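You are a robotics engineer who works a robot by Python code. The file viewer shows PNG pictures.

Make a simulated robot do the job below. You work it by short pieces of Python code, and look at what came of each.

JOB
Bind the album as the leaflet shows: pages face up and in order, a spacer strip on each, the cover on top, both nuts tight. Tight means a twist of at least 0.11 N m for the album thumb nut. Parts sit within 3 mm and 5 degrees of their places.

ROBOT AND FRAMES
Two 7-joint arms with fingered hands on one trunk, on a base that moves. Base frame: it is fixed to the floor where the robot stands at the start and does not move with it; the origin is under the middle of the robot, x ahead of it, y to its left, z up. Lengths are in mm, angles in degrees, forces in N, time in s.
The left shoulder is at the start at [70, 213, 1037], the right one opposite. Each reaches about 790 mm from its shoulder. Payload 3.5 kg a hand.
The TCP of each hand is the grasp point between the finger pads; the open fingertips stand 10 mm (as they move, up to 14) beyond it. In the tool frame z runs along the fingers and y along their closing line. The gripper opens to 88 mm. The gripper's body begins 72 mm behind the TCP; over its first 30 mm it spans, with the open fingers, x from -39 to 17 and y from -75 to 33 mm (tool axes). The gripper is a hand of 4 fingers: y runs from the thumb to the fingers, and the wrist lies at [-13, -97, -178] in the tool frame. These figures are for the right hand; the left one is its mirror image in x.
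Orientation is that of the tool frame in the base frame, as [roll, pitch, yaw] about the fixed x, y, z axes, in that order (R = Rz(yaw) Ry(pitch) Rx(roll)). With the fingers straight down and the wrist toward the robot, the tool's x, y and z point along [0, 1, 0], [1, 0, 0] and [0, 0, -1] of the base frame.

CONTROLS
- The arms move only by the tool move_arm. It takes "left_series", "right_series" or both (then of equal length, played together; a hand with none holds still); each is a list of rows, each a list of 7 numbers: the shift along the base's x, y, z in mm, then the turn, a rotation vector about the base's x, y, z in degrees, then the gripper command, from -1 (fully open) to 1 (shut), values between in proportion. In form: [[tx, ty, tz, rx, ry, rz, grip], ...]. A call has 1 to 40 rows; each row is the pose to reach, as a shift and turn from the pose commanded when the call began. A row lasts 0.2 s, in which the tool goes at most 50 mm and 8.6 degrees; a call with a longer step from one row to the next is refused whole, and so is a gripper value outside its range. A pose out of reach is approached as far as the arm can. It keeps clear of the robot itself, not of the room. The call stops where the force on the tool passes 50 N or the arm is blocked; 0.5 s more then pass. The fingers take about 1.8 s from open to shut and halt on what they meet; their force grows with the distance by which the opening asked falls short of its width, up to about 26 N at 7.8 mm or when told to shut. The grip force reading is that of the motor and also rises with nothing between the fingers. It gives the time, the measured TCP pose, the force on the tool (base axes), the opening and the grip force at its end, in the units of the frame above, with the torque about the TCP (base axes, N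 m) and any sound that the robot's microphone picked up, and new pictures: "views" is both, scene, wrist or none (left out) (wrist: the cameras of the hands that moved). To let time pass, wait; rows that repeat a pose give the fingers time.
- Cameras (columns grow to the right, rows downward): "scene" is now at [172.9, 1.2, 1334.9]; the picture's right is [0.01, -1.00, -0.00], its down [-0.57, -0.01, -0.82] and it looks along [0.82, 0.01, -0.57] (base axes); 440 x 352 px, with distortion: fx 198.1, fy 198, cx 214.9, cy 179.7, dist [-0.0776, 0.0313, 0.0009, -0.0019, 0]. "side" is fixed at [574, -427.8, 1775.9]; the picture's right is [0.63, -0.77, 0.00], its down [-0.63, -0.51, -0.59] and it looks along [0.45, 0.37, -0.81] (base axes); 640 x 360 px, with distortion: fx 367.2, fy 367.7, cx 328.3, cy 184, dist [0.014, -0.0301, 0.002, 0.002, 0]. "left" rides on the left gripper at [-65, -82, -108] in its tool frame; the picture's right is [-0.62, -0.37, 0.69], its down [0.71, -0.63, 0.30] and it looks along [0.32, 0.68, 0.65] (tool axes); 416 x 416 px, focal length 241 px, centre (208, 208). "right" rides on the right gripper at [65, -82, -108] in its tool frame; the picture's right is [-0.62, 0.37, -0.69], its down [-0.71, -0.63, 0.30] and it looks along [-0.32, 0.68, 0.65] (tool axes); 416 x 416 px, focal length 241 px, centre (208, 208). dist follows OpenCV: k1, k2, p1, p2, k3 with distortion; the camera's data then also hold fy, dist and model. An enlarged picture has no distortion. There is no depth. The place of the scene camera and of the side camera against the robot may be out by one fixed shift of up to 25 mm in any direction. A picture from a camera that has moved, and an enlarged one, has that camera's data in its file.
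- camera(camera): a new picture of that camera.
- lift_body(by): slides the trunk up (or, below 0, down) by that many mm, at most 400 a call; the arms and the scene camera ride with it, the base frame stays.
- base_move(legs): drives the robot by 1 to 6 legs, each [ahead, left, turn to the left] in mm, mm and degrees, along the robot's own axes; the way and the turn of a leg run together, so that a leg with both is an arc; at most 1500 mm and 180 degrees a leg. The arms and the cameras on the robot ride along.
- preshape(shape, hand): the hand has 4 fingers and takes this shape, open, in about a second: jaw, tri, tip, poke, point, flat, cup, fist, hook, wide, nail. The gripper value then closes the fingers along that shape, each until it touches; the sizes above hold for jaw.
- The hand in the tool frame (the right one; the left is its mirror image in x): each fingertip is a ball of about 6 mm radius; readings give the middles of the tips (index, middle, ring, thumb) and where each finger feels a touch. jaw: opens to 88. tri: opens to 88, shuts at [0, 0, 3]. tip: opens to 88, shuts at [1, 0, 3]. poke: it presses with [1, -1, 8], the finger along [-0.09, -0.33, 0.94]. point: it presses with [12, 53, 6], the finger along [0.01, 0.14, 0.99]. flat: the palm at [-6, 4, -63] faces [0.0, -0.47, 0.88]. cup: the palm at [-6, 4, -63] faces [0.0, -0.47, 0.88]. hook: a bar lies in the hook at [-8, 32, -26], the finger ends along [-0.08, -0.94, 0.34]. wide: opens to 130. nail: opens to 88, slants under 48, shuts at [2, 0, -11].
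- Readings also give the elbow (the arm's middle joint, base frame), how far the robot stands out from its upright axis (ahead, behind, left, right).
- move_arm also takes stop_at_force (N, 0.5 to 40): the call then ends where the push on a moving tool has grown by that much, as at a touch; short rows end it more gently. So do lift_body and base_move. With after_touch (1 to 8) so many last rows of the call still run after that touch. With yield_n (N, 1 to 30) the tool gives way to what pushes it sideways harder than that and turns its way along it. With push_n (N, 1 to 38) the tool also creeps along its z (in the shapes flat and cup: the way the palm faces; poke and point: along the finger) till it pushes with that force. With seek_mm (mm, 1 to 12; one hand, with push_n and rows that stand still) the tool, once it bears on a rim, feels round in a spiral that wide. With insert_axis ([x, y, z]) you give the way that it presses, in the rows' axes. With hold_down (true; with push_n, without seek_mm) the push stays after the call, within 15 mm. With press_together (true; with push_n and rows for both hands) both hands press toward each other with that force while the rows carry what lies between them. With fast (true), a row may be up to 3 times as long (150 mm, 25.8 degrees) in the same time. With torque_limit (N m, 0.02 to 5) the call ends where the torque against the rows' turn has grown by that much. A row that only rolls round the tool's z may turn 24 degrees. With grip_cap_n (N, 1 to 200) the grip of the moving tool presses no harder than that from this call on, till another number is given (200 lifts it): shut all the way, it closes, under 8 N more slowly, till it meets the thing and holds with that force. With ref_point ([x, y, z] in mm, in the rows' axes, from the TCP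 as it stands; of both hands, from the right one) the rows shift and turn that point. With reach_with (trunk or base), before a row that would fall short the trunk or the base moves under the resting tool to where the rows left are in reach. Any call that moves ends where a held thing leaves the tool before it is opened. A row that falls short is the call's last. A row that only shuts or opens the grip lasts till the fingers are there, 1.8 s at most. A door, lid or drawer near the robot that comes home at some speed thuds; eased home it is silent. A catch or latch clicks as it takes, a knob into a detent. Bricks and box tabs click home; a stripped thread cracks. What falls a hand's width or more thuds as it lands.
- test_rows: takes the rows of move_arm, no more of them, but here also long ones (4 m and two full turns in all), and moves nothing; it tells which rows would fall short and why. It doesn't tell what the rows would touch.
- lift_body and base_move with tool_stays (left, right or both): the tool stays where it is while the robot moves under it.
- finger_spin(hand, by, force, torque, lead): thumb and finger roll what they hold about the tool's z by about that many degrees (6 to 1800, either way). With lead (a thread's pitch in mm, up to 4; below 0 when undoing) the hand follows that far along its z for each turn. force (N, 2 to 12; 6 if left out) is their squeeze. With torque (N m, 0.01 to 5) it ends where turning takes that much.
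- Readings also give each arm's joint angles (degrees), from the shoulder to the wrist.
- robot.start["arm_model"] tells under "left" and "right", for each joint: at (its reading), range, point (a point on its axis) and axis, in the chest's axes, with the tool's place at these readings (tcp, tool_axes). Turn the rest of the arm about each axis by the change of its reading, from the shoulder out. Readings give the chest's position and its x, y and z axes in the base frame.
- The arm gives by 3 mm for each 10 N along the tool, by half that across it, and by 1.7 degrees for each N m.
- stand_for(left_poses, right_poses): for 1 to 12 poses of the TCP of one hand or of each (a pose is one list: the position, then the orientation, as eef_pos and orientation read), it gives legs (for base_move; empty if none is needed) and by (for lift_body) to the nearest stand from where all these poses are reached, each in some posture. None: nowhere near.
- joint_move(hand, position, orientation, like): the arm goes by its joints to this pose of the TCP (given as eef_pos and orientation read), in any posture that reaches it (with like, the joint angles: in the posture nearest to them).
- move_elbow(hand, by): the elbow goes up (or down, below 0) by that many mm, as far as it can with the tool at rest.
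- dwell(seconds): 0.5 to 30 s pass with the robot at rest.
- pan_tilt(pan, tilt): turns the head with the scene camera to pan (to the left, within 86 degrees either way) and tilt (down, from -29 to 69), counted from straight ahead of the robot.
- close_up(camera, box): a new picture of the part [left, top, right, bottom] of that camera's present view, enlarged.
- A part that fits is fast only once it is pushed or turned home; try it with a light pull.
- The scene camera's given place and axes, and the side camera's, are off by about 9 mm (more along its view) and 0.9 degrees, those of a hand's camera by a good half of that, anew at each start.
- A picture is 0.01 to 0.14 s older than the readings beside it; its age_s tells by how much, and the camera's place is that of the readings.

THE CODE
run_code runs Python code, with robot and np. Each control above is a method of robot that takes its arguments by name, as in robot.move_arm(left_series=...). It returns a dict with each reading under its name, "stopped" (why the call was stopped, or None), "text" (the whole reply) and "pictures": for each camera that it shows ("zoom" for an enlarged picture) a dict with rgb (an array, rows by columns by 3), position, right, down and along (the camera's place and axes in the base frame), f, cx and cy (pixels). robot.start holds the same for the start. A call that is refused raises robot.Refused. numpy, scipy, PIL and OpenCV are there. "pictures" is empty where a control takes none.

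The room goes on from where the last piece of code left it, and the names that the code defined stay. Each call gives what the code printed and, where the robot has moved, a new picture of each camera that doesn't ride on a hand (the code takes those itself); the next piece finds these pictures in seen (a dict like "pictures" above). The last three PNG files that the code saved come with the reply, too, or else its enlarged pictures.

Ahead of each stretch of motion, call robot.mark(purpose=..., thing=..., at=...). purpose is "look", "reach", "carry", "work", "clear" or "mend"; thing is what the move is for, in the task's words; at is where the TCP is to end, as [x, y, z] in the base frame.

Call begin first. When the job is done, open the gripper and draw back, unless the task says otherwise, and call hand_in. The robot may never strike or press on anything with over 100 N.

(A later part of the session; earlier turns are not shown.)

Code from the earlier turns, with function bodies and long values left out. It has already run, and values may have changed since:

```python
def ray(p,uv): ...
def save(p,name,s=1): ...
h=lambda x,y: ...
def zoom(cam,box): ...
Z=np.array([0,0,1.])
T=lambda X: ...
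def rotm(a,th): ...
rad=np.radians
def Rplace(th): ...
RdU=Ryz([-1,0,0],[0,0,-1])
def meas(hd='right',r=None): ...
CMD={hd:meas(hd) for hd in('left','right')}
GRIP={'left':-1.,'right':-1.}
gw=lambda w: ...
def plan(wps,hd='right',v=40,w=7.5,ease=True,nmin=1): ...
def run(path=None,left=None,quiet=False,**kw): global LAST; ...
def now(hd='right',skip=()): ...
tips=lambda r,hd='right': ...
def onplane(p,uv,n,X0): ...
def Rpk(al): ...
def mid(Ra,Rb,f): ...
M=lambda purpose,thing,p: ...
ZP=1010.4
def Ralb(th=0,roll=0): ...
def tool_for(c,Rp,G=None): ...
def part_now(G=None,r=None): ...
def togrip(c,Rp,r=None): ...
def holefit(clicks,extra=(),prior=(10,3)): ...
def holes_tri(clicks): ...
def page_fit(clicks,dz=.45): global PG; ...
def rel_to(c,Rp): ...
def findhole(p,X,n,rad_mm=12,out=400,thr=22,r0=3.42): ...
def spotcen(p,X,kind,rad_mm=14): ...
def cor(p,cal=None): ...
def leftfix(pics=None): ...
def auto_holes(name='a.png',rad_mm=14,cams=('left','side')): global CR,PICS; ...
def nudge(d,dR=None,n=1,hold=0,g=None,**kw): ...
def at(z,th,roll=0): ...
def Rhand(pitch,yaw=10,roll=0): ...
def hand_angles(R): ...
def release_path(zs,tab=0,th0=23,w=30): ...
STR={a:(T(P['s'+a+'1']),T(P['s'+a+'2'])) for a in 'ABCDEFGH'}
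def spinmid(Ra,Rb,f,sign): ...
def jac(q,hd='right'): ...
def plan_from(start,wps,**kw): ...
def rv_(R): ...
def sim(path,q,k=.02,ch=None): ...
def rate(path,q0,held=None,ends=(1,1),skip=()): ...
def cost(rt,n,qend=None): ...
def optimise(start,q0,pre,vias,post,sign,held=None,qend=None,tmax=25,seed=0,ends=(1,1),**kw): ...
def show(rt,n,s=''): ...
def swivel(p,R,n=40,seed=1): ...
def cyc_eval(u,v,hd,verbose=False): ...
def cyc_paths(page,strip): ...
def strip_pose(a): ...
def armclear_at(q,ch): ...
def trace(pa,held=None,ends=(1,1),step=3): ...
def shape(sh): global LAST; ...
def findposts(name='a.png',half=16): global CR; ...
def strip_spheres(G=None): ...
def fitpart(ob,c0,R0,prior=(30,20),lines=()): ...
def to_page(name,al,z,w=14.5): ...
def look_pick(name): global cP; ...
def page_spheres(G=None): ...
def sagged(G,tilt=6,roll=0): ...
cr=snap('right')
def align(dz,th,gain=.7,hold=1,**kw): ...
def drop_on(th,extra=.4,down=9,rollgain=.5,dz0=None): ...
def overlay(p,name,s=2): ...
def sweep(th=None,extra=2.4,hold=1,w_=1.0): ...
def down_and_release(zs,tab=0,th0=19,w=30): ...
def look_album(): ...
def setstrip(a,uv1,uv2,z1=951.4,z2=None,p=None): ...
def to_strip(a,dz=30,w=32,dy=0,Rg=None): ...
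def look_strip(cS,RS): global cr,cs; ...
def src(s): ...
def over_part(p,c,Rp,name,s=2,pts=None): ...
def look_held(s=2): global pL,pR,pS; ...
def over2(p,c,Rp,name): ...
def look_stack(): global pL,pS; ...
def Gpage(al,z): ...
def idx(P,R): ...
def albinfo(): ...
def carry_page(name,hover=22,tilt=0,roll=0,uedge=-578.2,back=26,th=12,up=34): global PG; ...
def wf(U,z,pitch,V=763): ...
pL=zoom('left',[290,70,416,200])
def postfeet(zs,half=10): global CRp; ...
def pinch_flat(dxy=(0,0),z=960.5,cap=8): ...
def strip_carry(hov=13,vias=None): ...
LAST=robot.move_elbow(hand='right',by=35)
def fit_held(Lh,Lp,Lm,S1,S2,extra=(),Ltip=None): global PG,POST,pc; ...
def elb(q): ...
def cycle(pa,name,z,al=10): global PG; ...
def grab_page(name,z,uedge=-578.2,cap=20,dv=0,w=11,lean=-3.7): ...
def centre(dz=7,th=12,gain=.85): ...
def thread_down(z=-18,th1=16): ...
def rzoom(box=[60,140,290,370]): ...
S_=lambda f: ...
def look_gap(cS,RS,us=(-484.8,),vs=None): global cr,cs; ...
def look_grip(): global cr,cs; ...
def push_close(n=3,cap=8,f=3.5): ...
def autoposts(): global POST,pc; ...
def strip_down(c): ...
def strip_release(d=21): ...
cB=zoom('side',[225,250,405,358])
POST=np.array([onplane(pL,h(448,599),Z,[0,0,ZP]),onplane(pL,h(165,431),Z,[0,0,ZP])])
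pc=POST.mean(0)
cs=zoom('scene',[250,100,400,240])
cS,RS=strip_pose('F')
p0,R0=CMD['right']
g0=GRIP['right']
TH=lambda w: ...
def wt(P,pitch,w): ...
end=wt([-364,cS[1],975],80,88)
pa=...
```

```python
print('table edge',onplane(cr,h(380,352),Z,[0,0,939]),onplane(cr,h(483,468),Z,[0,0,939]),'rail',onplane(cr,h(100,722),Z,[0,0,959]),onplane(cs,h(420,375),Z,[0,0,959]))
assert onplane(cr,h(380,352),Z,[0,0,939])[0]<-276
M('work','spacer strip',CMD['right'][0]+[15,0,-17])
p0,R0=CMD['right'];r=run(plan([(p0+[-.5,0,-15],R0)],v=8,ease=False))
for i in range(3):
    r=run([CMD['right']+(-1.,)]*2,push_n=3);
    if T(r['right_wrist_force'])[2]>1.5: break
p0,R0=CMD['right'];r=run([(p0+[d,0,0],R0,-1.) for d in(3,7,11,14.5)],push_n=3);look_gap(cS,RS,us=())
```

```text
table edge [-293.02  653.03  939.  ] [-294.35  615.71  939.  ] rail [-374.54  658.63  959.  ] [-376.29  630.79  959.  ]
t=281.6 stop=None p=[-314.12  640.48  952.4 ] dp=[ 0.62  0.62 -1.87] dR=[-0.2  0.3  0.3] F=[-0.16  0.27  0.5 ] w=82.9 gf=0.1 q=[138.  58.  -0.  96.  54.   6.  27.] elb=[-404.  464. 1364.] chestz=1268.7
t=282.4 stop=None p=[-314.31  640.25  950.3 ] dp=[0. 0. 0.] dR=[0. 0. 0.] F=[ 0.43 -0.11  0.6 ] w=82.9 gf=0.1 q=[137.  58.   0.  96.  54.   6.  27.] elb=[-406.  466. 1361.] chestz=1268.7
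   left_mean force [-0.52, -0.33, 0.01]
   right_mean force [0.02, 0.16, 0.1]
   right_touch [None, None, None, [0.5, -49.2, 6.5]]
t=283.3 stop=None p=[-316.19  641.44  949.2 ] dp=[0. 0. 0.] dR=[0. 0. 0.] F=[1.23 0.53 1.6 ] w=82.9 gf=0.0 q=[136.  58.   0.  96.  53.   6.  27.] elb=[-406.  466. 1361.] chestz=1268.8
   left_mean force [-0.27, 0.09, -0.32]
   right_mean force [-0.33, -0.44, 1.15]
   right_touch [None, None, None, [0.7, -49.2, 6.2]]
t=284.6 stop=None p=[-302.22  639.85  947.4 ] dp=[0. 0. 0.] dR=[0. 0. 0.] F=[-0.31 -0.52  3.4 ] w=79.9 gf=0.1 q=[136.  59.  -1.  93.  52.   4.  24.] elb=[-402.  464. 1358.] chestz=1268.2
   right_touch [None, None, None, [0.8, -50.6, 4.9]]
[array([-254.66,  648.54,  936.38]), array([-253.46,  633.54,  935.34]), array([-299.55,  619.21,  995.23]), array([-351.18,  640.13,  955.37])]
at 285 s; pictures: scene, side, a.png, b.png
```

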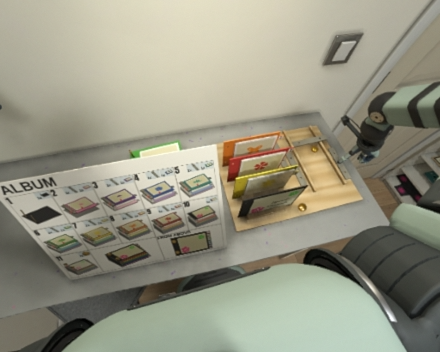

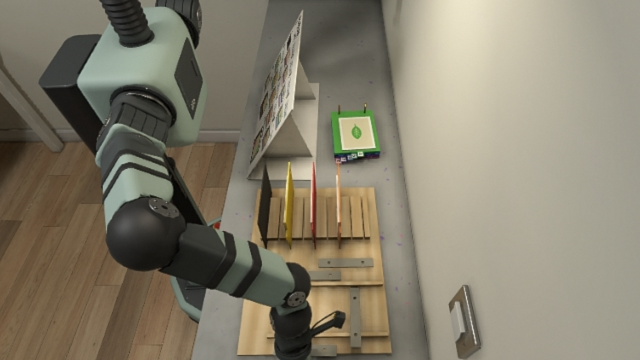

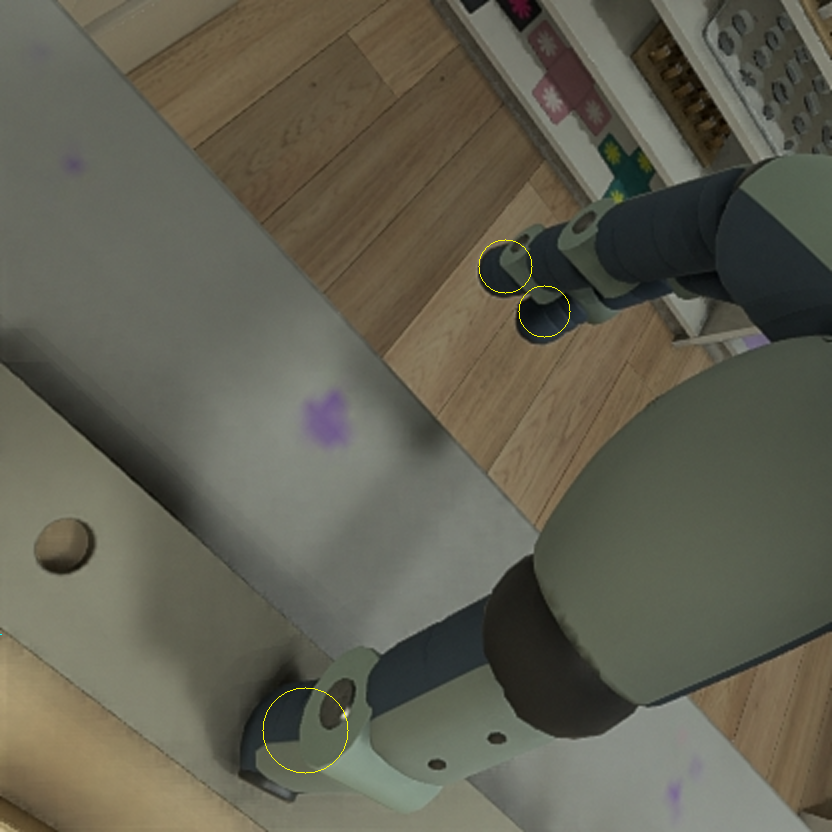

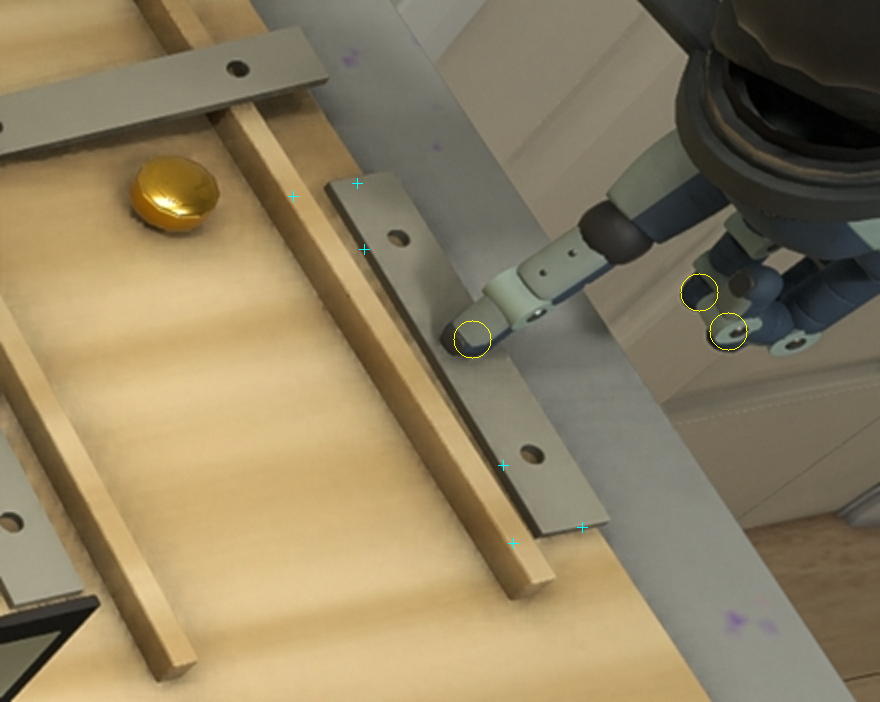

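```python
off_s=np.mean([STR['F'][1]-onplane(cs,h(361,249),Z,[0,0,951.4]),STR['F'][0]-onplane(cs,h(502,466),Z,[0,0,951.4])],0);print(off_s)
H1=onplane(cs,h(532,454),Z,[0,0,951.4])+off_s;H2=onplane(cs,h(399,238),Z,[0,0,951.4])+off_s;print(H1,H2,onplane(cr,h(64,546),Z,[0,0,951.4]))
cB=zoom('side',[270,310,370,360]);save(cB,'a.png',2)
```

```text
[ 0.59 -0.26  0.  ]
[-351.53  601.21  951.4 ] [-349.03  681.21  951.4 ] [-351.11  681.01  951.4 ]
at 287 s; pictures: a.png
```

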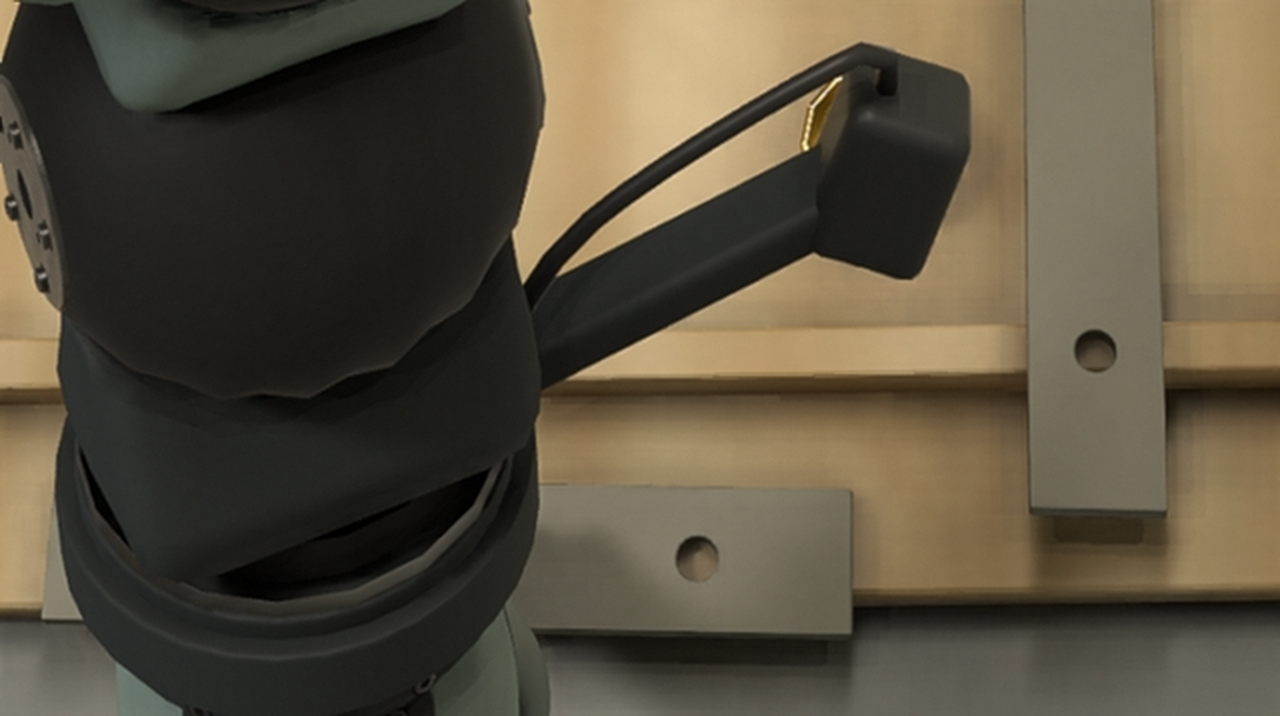

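```python
p0,R0=CMD['right'];r=run([(p0+[2.3,0,0],R0,-1.)],push_n=3)
V_=641.2;e_=np.array([.5,.3,-2.])
def wt(P,pitch,w): R=rotm(Z,rad(-1.3))@Rplace(pitch);return (np.array(P,float)-R@TH(w)-e_,R,gw(w))
pa=plan([wt([-349,V_,965],81,88),wt([-353,V_,974],86,70),wt([-359,V_,975],88,46),wt([-363,V_,974],88,30),wt([-364,V_,970],88,30)],v=8,w=3)
trace(pa,ends=(0,0),step=0);M('reach','spacer strip',[-344,V_,959]);r=run(pa);look_gap(cS,RS,us=())
```

```text
t=289.5 stop=None p=[-299.72  641.4   948.5 ] dp=[0. 0. 0.] dR=[0. 0. 0.] F=[-0.5   0.03  4.1 ] w=78.5 gf=0.0 q=[136.  59.  -1.  92.  52.   4.  24.] elb=[-403.  461. 1359.] chestz=1268.1
   right_touch [None, None, None, [0.4, -47.8, 6.1]]
 10 rows; margin 23.0 err 0 step 3 {'wall': 171, 'leaf': 247, 'rib': 243, 'rack': 108, 'board': -6, 'table': -4, 'switch': 157} end q [135.  50.   3. 105.  61.  11.  43.]
  test: every row is in reach
t=292.1 stop=None p=[-341.74  638.94  972.3 ] dp=[ 1.68 -1.48 -1.97] dR=[ 0.19 -0.5   0.  ] F=[-0.32 -0.38  0.4 ] w=28.5 gf=0.1 q=[136.  51.   3. 106.  62.  12.  43.] elb=[-428.  485. 1379.] chestz=1267.7
[array([-324.84,  645.57,  969.69]), array([-323.88,  630.54,  969.6 ]), array([-347.93,  618.3 , 1020.99]), array([-355.94,  640.06,  971.47])]
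at 292 s; pictures: scene, side, a.png, b.png
```

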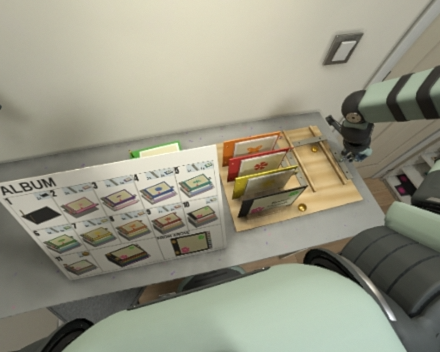

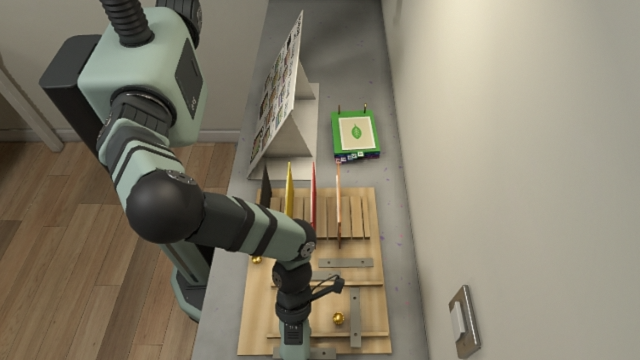

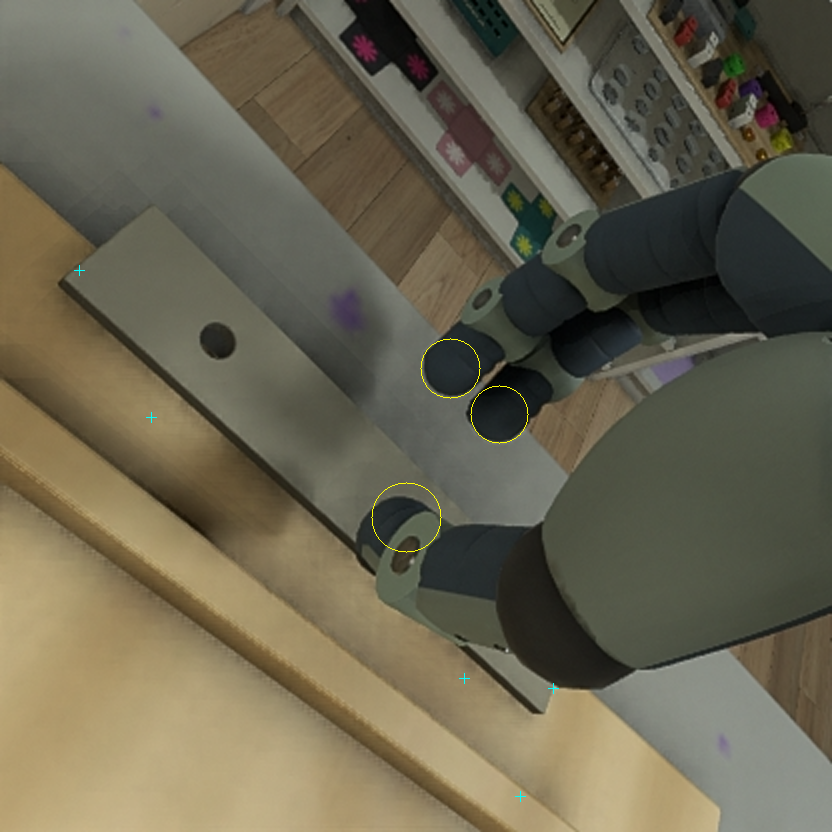

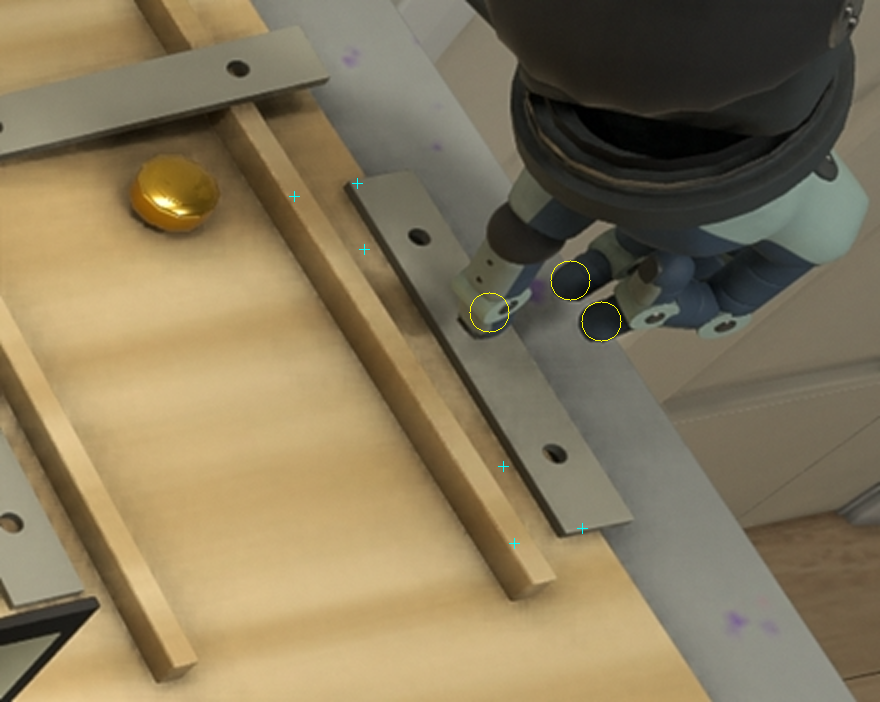

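```python
H1=onplane(cs,h(555,453),Z,[0,0,951.4])+off_s;H2=onplane(cs,h(419,236),Z,[0,0,951.4])+off_s;print(H1,H2,onplane(cr,h(218,341),Z,[0,0,951.4]))
r=robot.camera(camera='right');print([k for k in r if k!='pictures'])
print(LAST['right_fingertips'])
for uv in((392,532),(451,368),(498,413)): 
    o,d=ray(cor(cr),h(*uv));pm,Rm=meas();o=Rm.T@(T(o)-pm);d=Rm.T@T(d);print(o+d*(3-o[2])/d[2])
```

```text
[-344.87  600.09  951.4 ] [-342.74  680.46  951.4 ] [-344.03  679.72  951.4 ]
['stopped', 'text', 'taken']
[[7.0, 16.8, 2.2], [-8.0, 18.1, 2.2], [-20.6, -7.0, -48.6], [0.8, -14.2, 1.2]]
[  0.98 -17.     3.  ]
[ 6.47 17.73  3.  ]
[-7.94 18.83  3.  ]
at 292 s; pictures: none, as the robot has not moved
```

```python
pm,Rm=meas();p0,R0=CMD['right']
d=np.array([-345.3-pm[0],640.5-pm[1],960.3-pm[2]]);print(d)
r=run([(p0+d*[1,1,.3],R0,GRIP['right']),(p0+d*[1,1,.7],R0,GRIP['right']),(p0+d,R0,GRIP['right'])])
for i in range(3):
    r=run([CMD['right']+(GRIP['right'],)]*2,push_n=3)
    if T(r['right_wrist_force'])[2]>1.0 or r.get('right_touch'): break
print(r['right_fingertips']);look_gap(cS,RS,us=())
```

```text
[ -3.56   1.56 -12.  ]
t=293.2 stop=None p=[-345.57  639.82  960.6 ] dp=[ 1.41 -2.16 -1.67] dR=[ 0.09 -0.5   0.  ] F=[-0.06 -0.08 -0.2 ] w=29.0 gf=0.1 q=[132.  50.   4. 105.  60.  12.  44.] elb=[-430.  500. 1372.] chestz=1267.7
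   right_touch [None, None, None, [-1.5, -29.1, 2.0]]
t=293.8 stop=None p=[-345.75  640.23  960.4 ] dp=[0. 0. 0.] dR=[0. 0. 0.] F=[1.45 0.48 1.5 ] w=29.9 gf=0.1 q=[132.  50.   4. 105.  60.  12.  44.] elb=[-429.  498. 1372.] chestz=1267.7
   left_mean force [0.08, 0.33, 0.39]
   right_mean force [-0.66, -0.64, 0.55]
   right_touch [None, None, None, [0.5, -27.6, 1.5]]
[[6.1, 20.3, 2.9], [-8.3, 20.8, 2.8], [-20.3, -5.5, -46.6], [0.2, -20.5, 1.5]]
[array([-325.4 ,  645.88,  956.98]), array([-325.22,  631.47,  957.04]), array([-350.49,  619.95, 1007.09]), array([-366.27,  640.9 ,  959.44])]
at 294 s; pictures: scene, side, a.png, b.png
```

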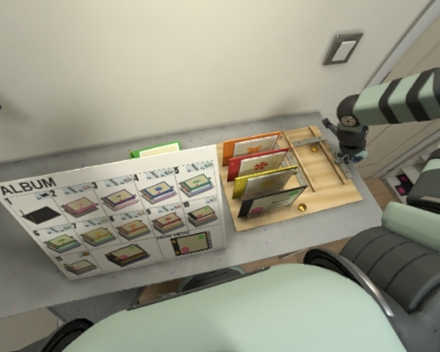

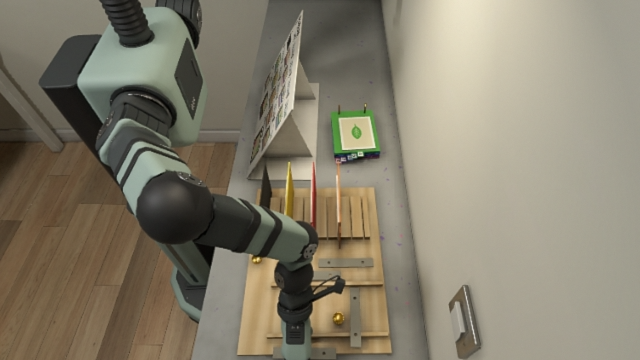

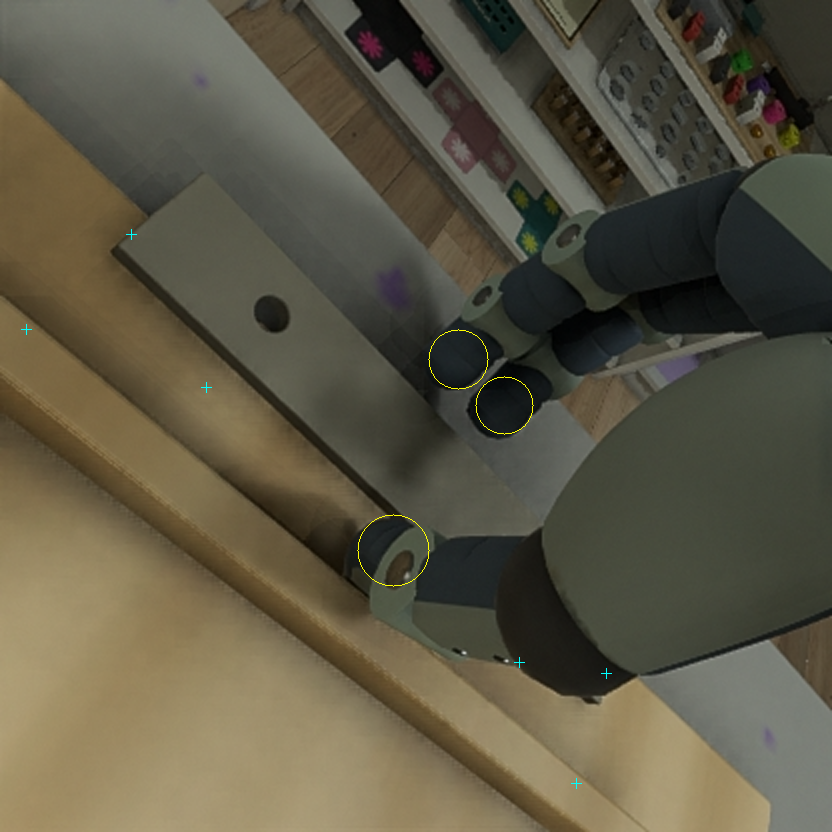

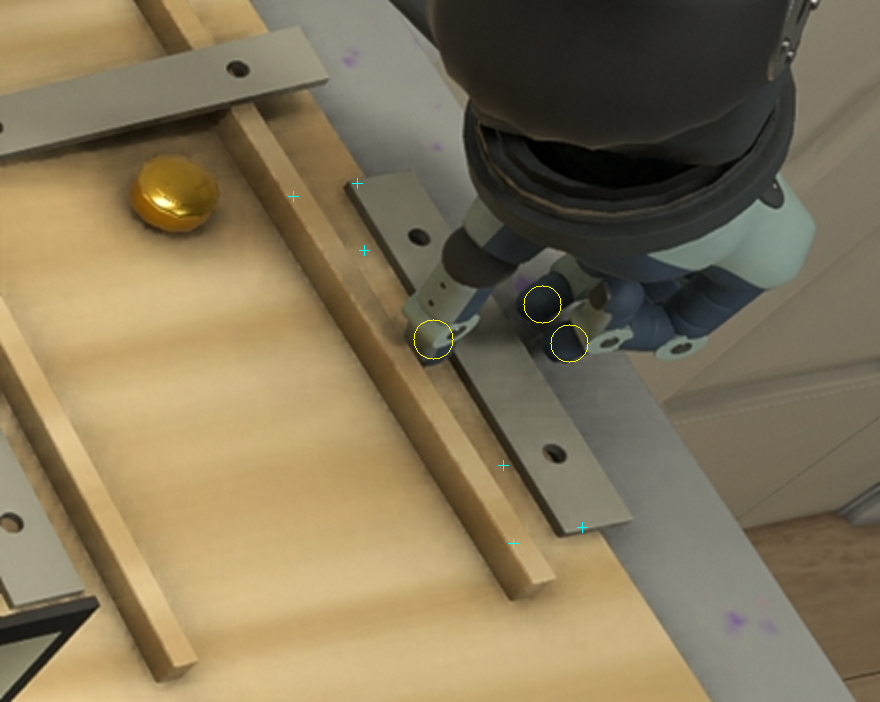

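```python
p0,R0=CMD['right'];r=run([(p0+[.5,0,-.8],R0,gw(25.5)),(p0+[.5,0,-1.6],R0,gw(25.5))])
r=run([CMD['right']+(GRIP['right'],)]*2,push_n=2.5);print(r['right_fingertips'],[T(x) for x in tips(LAST)]);save(rzoom([110,160,290,340]),'a.png',2)
```

```text
t=294.9 stop=None p=[-344.72  640.67  958.8 ] dp=[0.53 0.44 0.  ] dR=[-0.2  0.  -0. ] F=[ 2.13 -0.89  0.7 ] w=23.3 gf=0.0 q=[132.  50.   4. 105.  60.  13.  44.] elb=[-431.  495. 1371.] chestz=1267.7
   right_touch [None, None, None, [-0.8, -28.8, -1.0]]
t=295.6 stop=None p=[-345.09  640.85  958.3 ] dp=[0. 0. 0.] dR=[0. 0. 0.] F=[ 0.7  -0.72  2.3 ] w=25.9 gf=0.0 q=[131.  50.   5. 105.  60.  13.  44.] elb=[-432.  499. 1372.] chestz=1267.8
   left_mean force [-0.15, 0.1, -0.25]
   right_mean force [-0.71, -0.23, 1.51]
   right_touch [None, None, None, [1.8, -24.7, 6.2]]
[[7.0, 18.9, 3.3], [-6.9, 17.5, 3.3], [-20.5, -5.4, -47.7], [-0.3, -19.8, 2.6]] [array([-326.14,  647.43,  954.49]), array([-327.85,  633.57,  954.5 ]), array([-349.62,  620.37, 1006.1 ]), array([-364.96,  641.01,  956.25])]
at 296 s; pictures: scene, side, a.png
```

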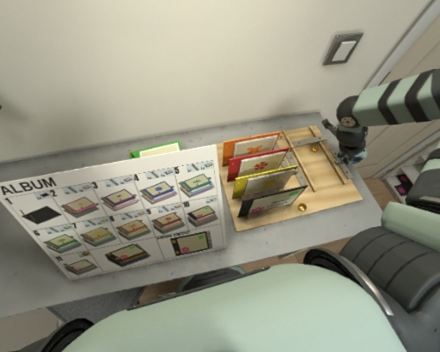

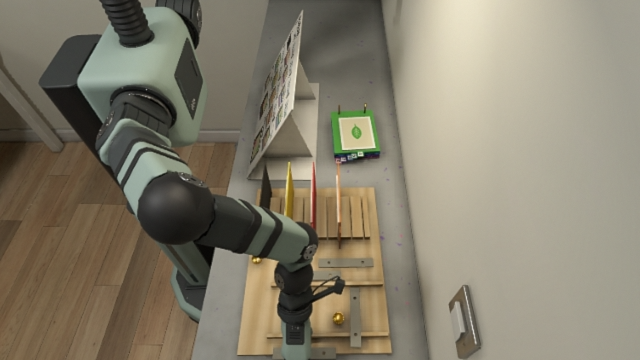

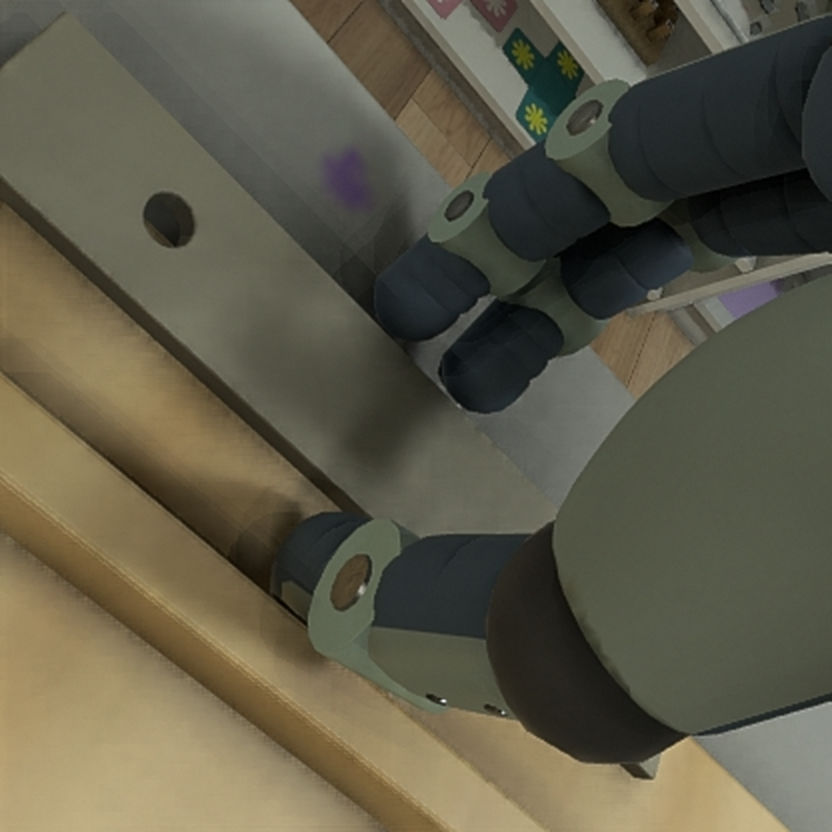

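```python
r=run([CMD['right']+(1.,)]*3,push_n=2,grip_cap_n=8);print(r['right_fingertips']);save(rzoom([110,160,290,340]),'a.png',2)
```

```text
t=297.3 stop=None p=[-346.38  641.81  958.4 ] dp=[0. 0. 0.] dR=[0. 0. 0.] F=[0.39 0.46 2.2 ] w=12.5 gf=4.5 q=[132.  50.   4. 105.  60.  13.  44.] elb=[-432.  496. 1371.] chestz=1267.7
   left_mean force [0.06, 0.05, -0.11]
   right_mean force [0.36, 0.03, 3.43]
   right_touch [[8.1, 8.3, 6.8], [-6.8, 9.6, 6.6], None, [-2.7, -13.4, 8.1]]
[[8.9, 10.0, 4.1], [-7.0, 11.8, 2.7], [-21.3, -5.3, -51.7], [0.1, -14.0, 1.8]]
at 297 s; pictures: scene, side, a.png
```

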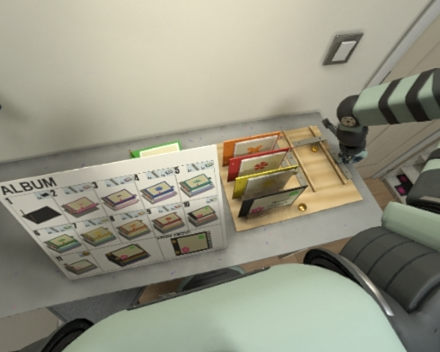

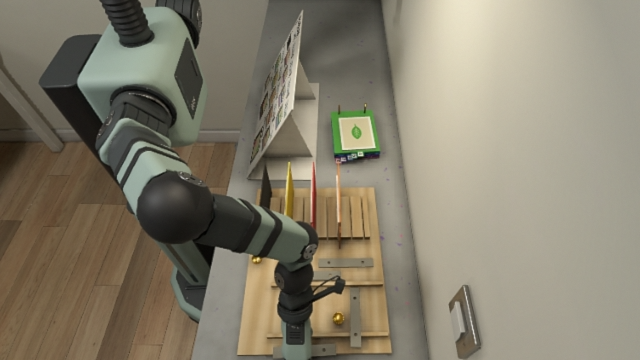

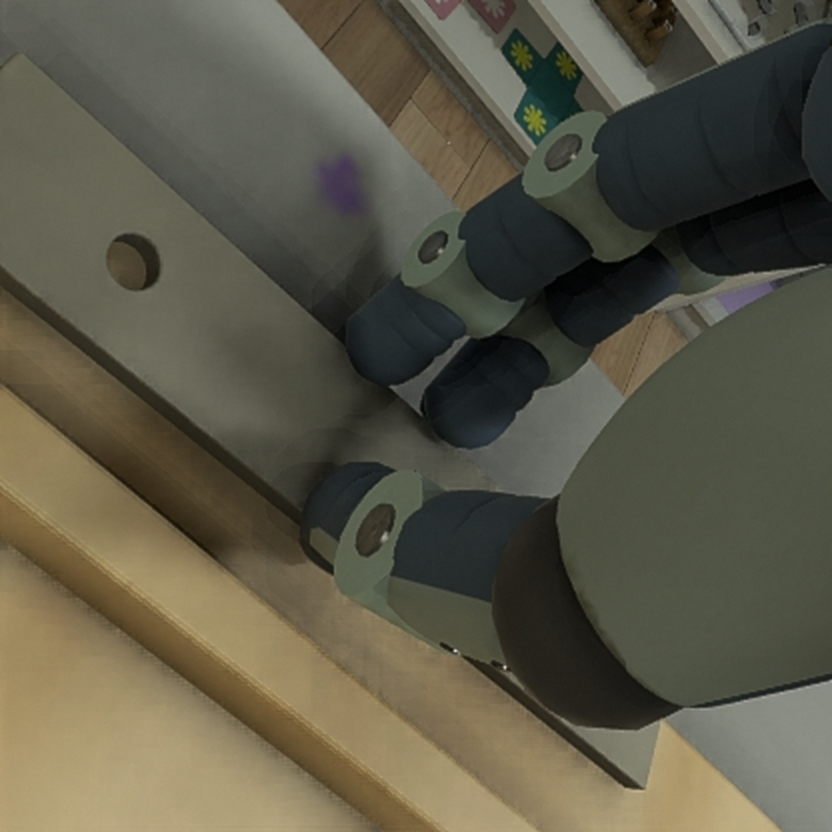

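```python
M('carry','spacer strip',np.r_[pc[:2],980])
p0,R0=CMD['right'];r=run([(p0+[x,0,d],R0,1.) for x,d in((0,1),(0,6),(0,14),(0,26))]);PG=(np.array([1.,-3,8.5]),RdU.T);look_grip()
```

```text
t=298.6 stop=None p=[-345.12  639.57  983.3 ] dp=[ 1.25 -2.24 -1.1 ] dR=[ 0.   0.  -0.2] F=[-1.06 -0.02 -0.1 ] w=10.0 gf=7.7 q=[137.  50.   3. 107.  62.  11.  43.] elb=[-429.  485. 1385.] chestz=1267.7
   right_touch [[11.0, 8.2, 8.7], [-10.9, 9.4, 10.4], None, [-4.9, -12.5, 7.8]]
at 299 s; pictures: scene, side, a.png, b.png
```

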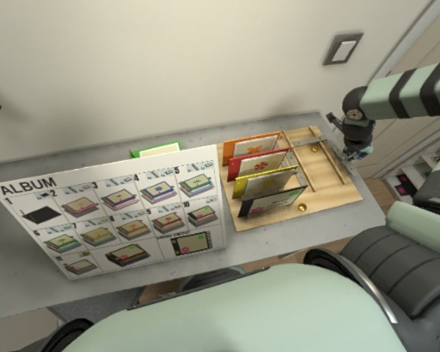

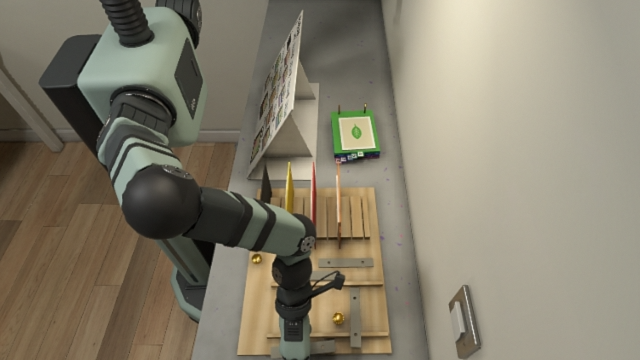

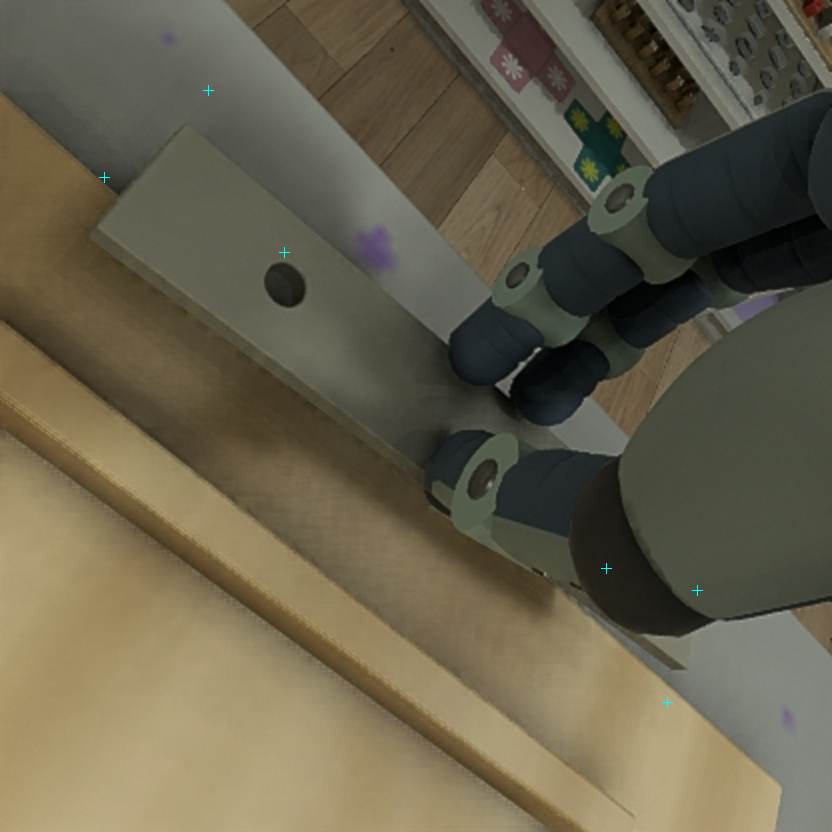

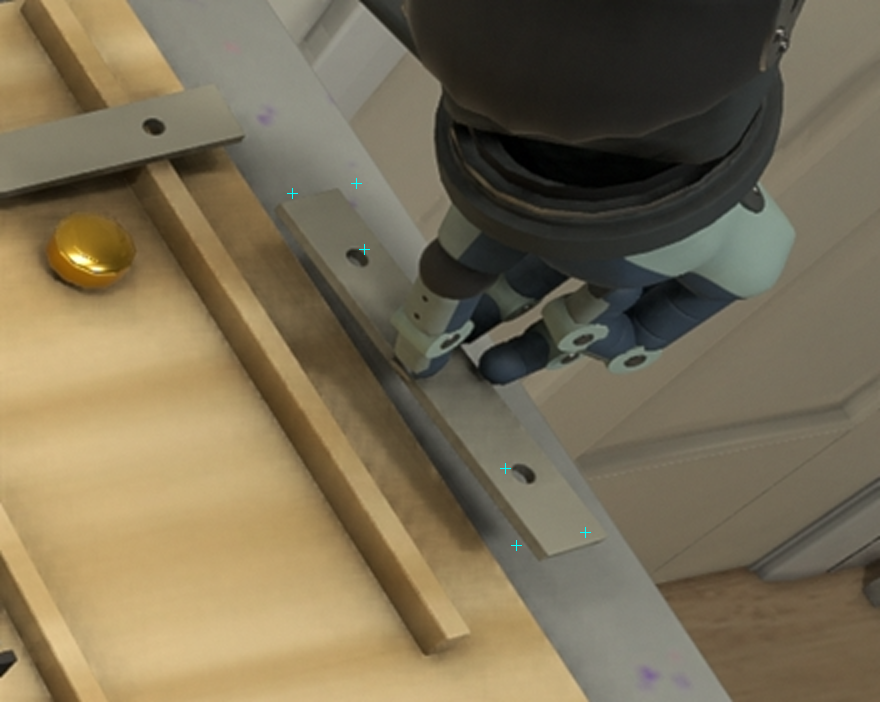

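```python
c,Rp=part_now()
ob=[(cr,h(285,284),(0,-40,0),.5),(cr,h(187,124),(-11,-64,0),.7),(cr,h(97,229),(11,-64,0),.7),(cr,h(688,669),(11,64,-3),1.5),(cs,h(357,257),(0,-40,0),.7),(cs,h(523,473),(0,40,0),.7),(cs,h(546,556),(11,64,0),.9),(cs,h(606,537),(-11,64,0),.9)]
c,Rp=fitpart(ob,c,Rp);PG=togrip(c,Rp);print(PG)
def strip_carry_rev(hov=12):
    p0,R0=CMD['right'];end=tool_for(pc+[0,0,hov],Ralb());Re=end[1];Rh=rotm(Z,rad(90))@mid(R0,rotm(Z,rad(180))@Re,.5)
    f=lambda x:mid(R0,Rh,2*x) if x<.5 else mid(Rh,Re,2*x-1)
    ws=[(p0+[0,0,40],f(.02)),([p0[0]-60 if p0[0]>-480 else p0[0],p0[1]+.3*(770-p0[1]),1115],f(.2)),([-640,p0[1]+.8*(765-p0[1]),1130],f(.6)),([-860,770,1112],f(.9)),(end[0]+[22,0,35],Re),end]
    pa=plan(ws,v=44,w=8);trace(pa,strip_spheres());return pa
autoposts();pa=strip_carry_rev()
```

```text
fit res [0.1 0.3 0.3 2.4 0.2 0.3 1.1 0.6] []
(array([-1.66, -2.76,  8.37]), array([[-0.12, -0.99, -0.01],
       [-0.99,  0.12,  0.09],
       [-0.09,  0.02, -1.  ]]))
 posts moved [[0.1, 0.3, 0.0], [-0.0, 0.4, 0.0]] d 80.3
 27 rows; margin 1.0 err 1 step 10 {'wall': 73, 'leaf': 40, 'rib': 66, 'rack': 38, 'board': 65, 'table': 88, 'switch': 160} end q [108.  -6.  46.  68.   3. -28. -72.]
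    [-346.  642. 1008.] [143.  50.   1. 108.  64.  10.  40.]
    [-377.  663. 1096.] [164.  47.  -3. 117.  62.   8.  19.]
    [-435.  692. 1120.] [169.  47.   1. 123.  56.   9.   2.]
    [-508.  713. 1126.] [167.  55.  13. 126.  55.  11. -16.]
    [-592.  731. 1130.] [160.  51.  21. 127.  43.   7. -30.]
    [-679.  748. 1129.] [149.  45.  30. 122.  30.   1. -45.]
    [-773.  764. 1122.] [137.  35.  37. 112.  18.  -9. -58.]
    [-879.  770. 1109.] [126.  20.  44.  97.   9. -20. -67.]
    [-1004.   769.  1068.] [114.  -1.  48.  74.   5. -29. -71.]
  test: every row is in reach
at 299 s; pictures: scene, side, 830_zoom.png, 831_zoom.png, 832_zoom.png
```

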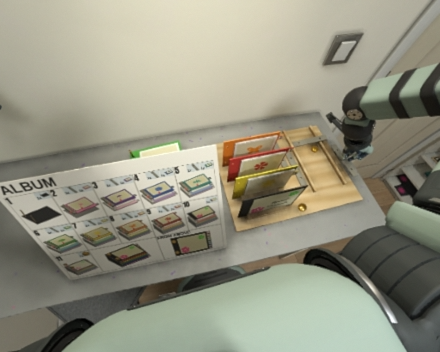

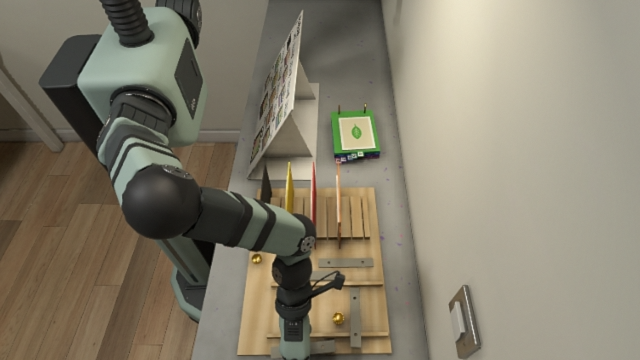

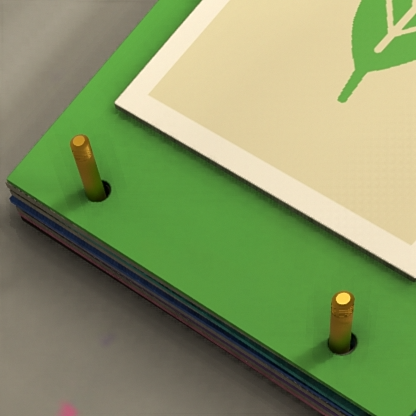

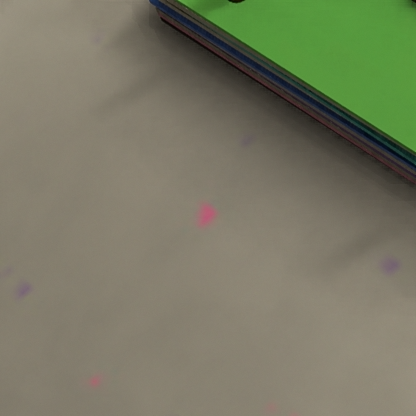

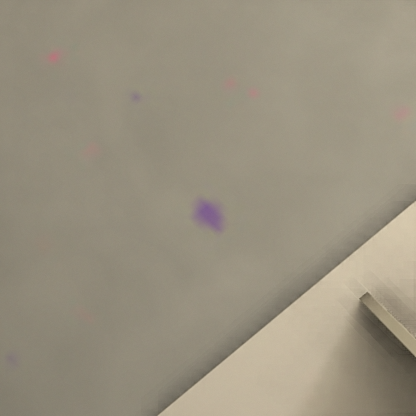

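```python
def strip_carry_rev(hov=12):
    p0,R0=CMD['right'];end=tool_for(pc+[0,0,hov],Ralb());Re=end[1];Rh=rotm(Z,rad(90))@mid(R0,rotm(Z,rad(180))@Re,.5)
    f=lambda x:mid(R0,Rh,2*x) if x<.5 else mid(Rh,Re,2*x-1)
    ws=[(p0+[0,3,40],f(.02)),([p0[0]-70 if p0[0]>-480 else p0[0],p0[1]+.7*(770-p0[1]),1108],f(.2)),([-640,775,1126],f(.6)),([-860,772,1112],f(.9)),(end[0]+[22,0,35],Re),end]
    pa=plan(ws,v=44,w=8);trace(pa,strip_spheres(),step=0);return pa
pa=strip_carry_rev();r=run(pa);now();look_held()
```

```text
27 rows; margin 13.0 err 0 step 9 {'wall': 71, 'leaf': 42, 'rib': 66, 'rack': 37, 'board': 64, 'table': 87, 'switch': 115} end q [109.  -7.  42.  68.  -2. -28. -68.]
  test: every row is in reach
t=305.1 stop=None p=[-1027.01   768.24  1031.  ] dp=[ 1.95 -1.    0.03] dR=[0.23 0.19 0.03] F=[-0.04 -0.36 -0.5 ] w=10.0 gf=7.7 q=[110.  -6.  42.  70.  -2. -26. -68.] elb=[-715.  609. 1347.] chestz=1266.6
   right_touch [[11.1, 7.8, 8.8], [-11.2, 10.7, 9.7], None, [-4.4, -11.7, 8.4]]
  clear hand {'wall': 103, 'leaf': 71, 'rib': 57, 'rack': 172, 'board': 230, 'table': 83, 'switch': 504} arm {'wall': 102, 'leaf': 47, 'rib': 107, 'rack': 151, 'board': 239, 'table': 219, 'switch': 383}
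[ 1.92 -0.97 12.03] roll 0.2 tilt -0.2 yaw 0.0
at 305 s; pictures: scene, side, a.png, b.png, c.png
```

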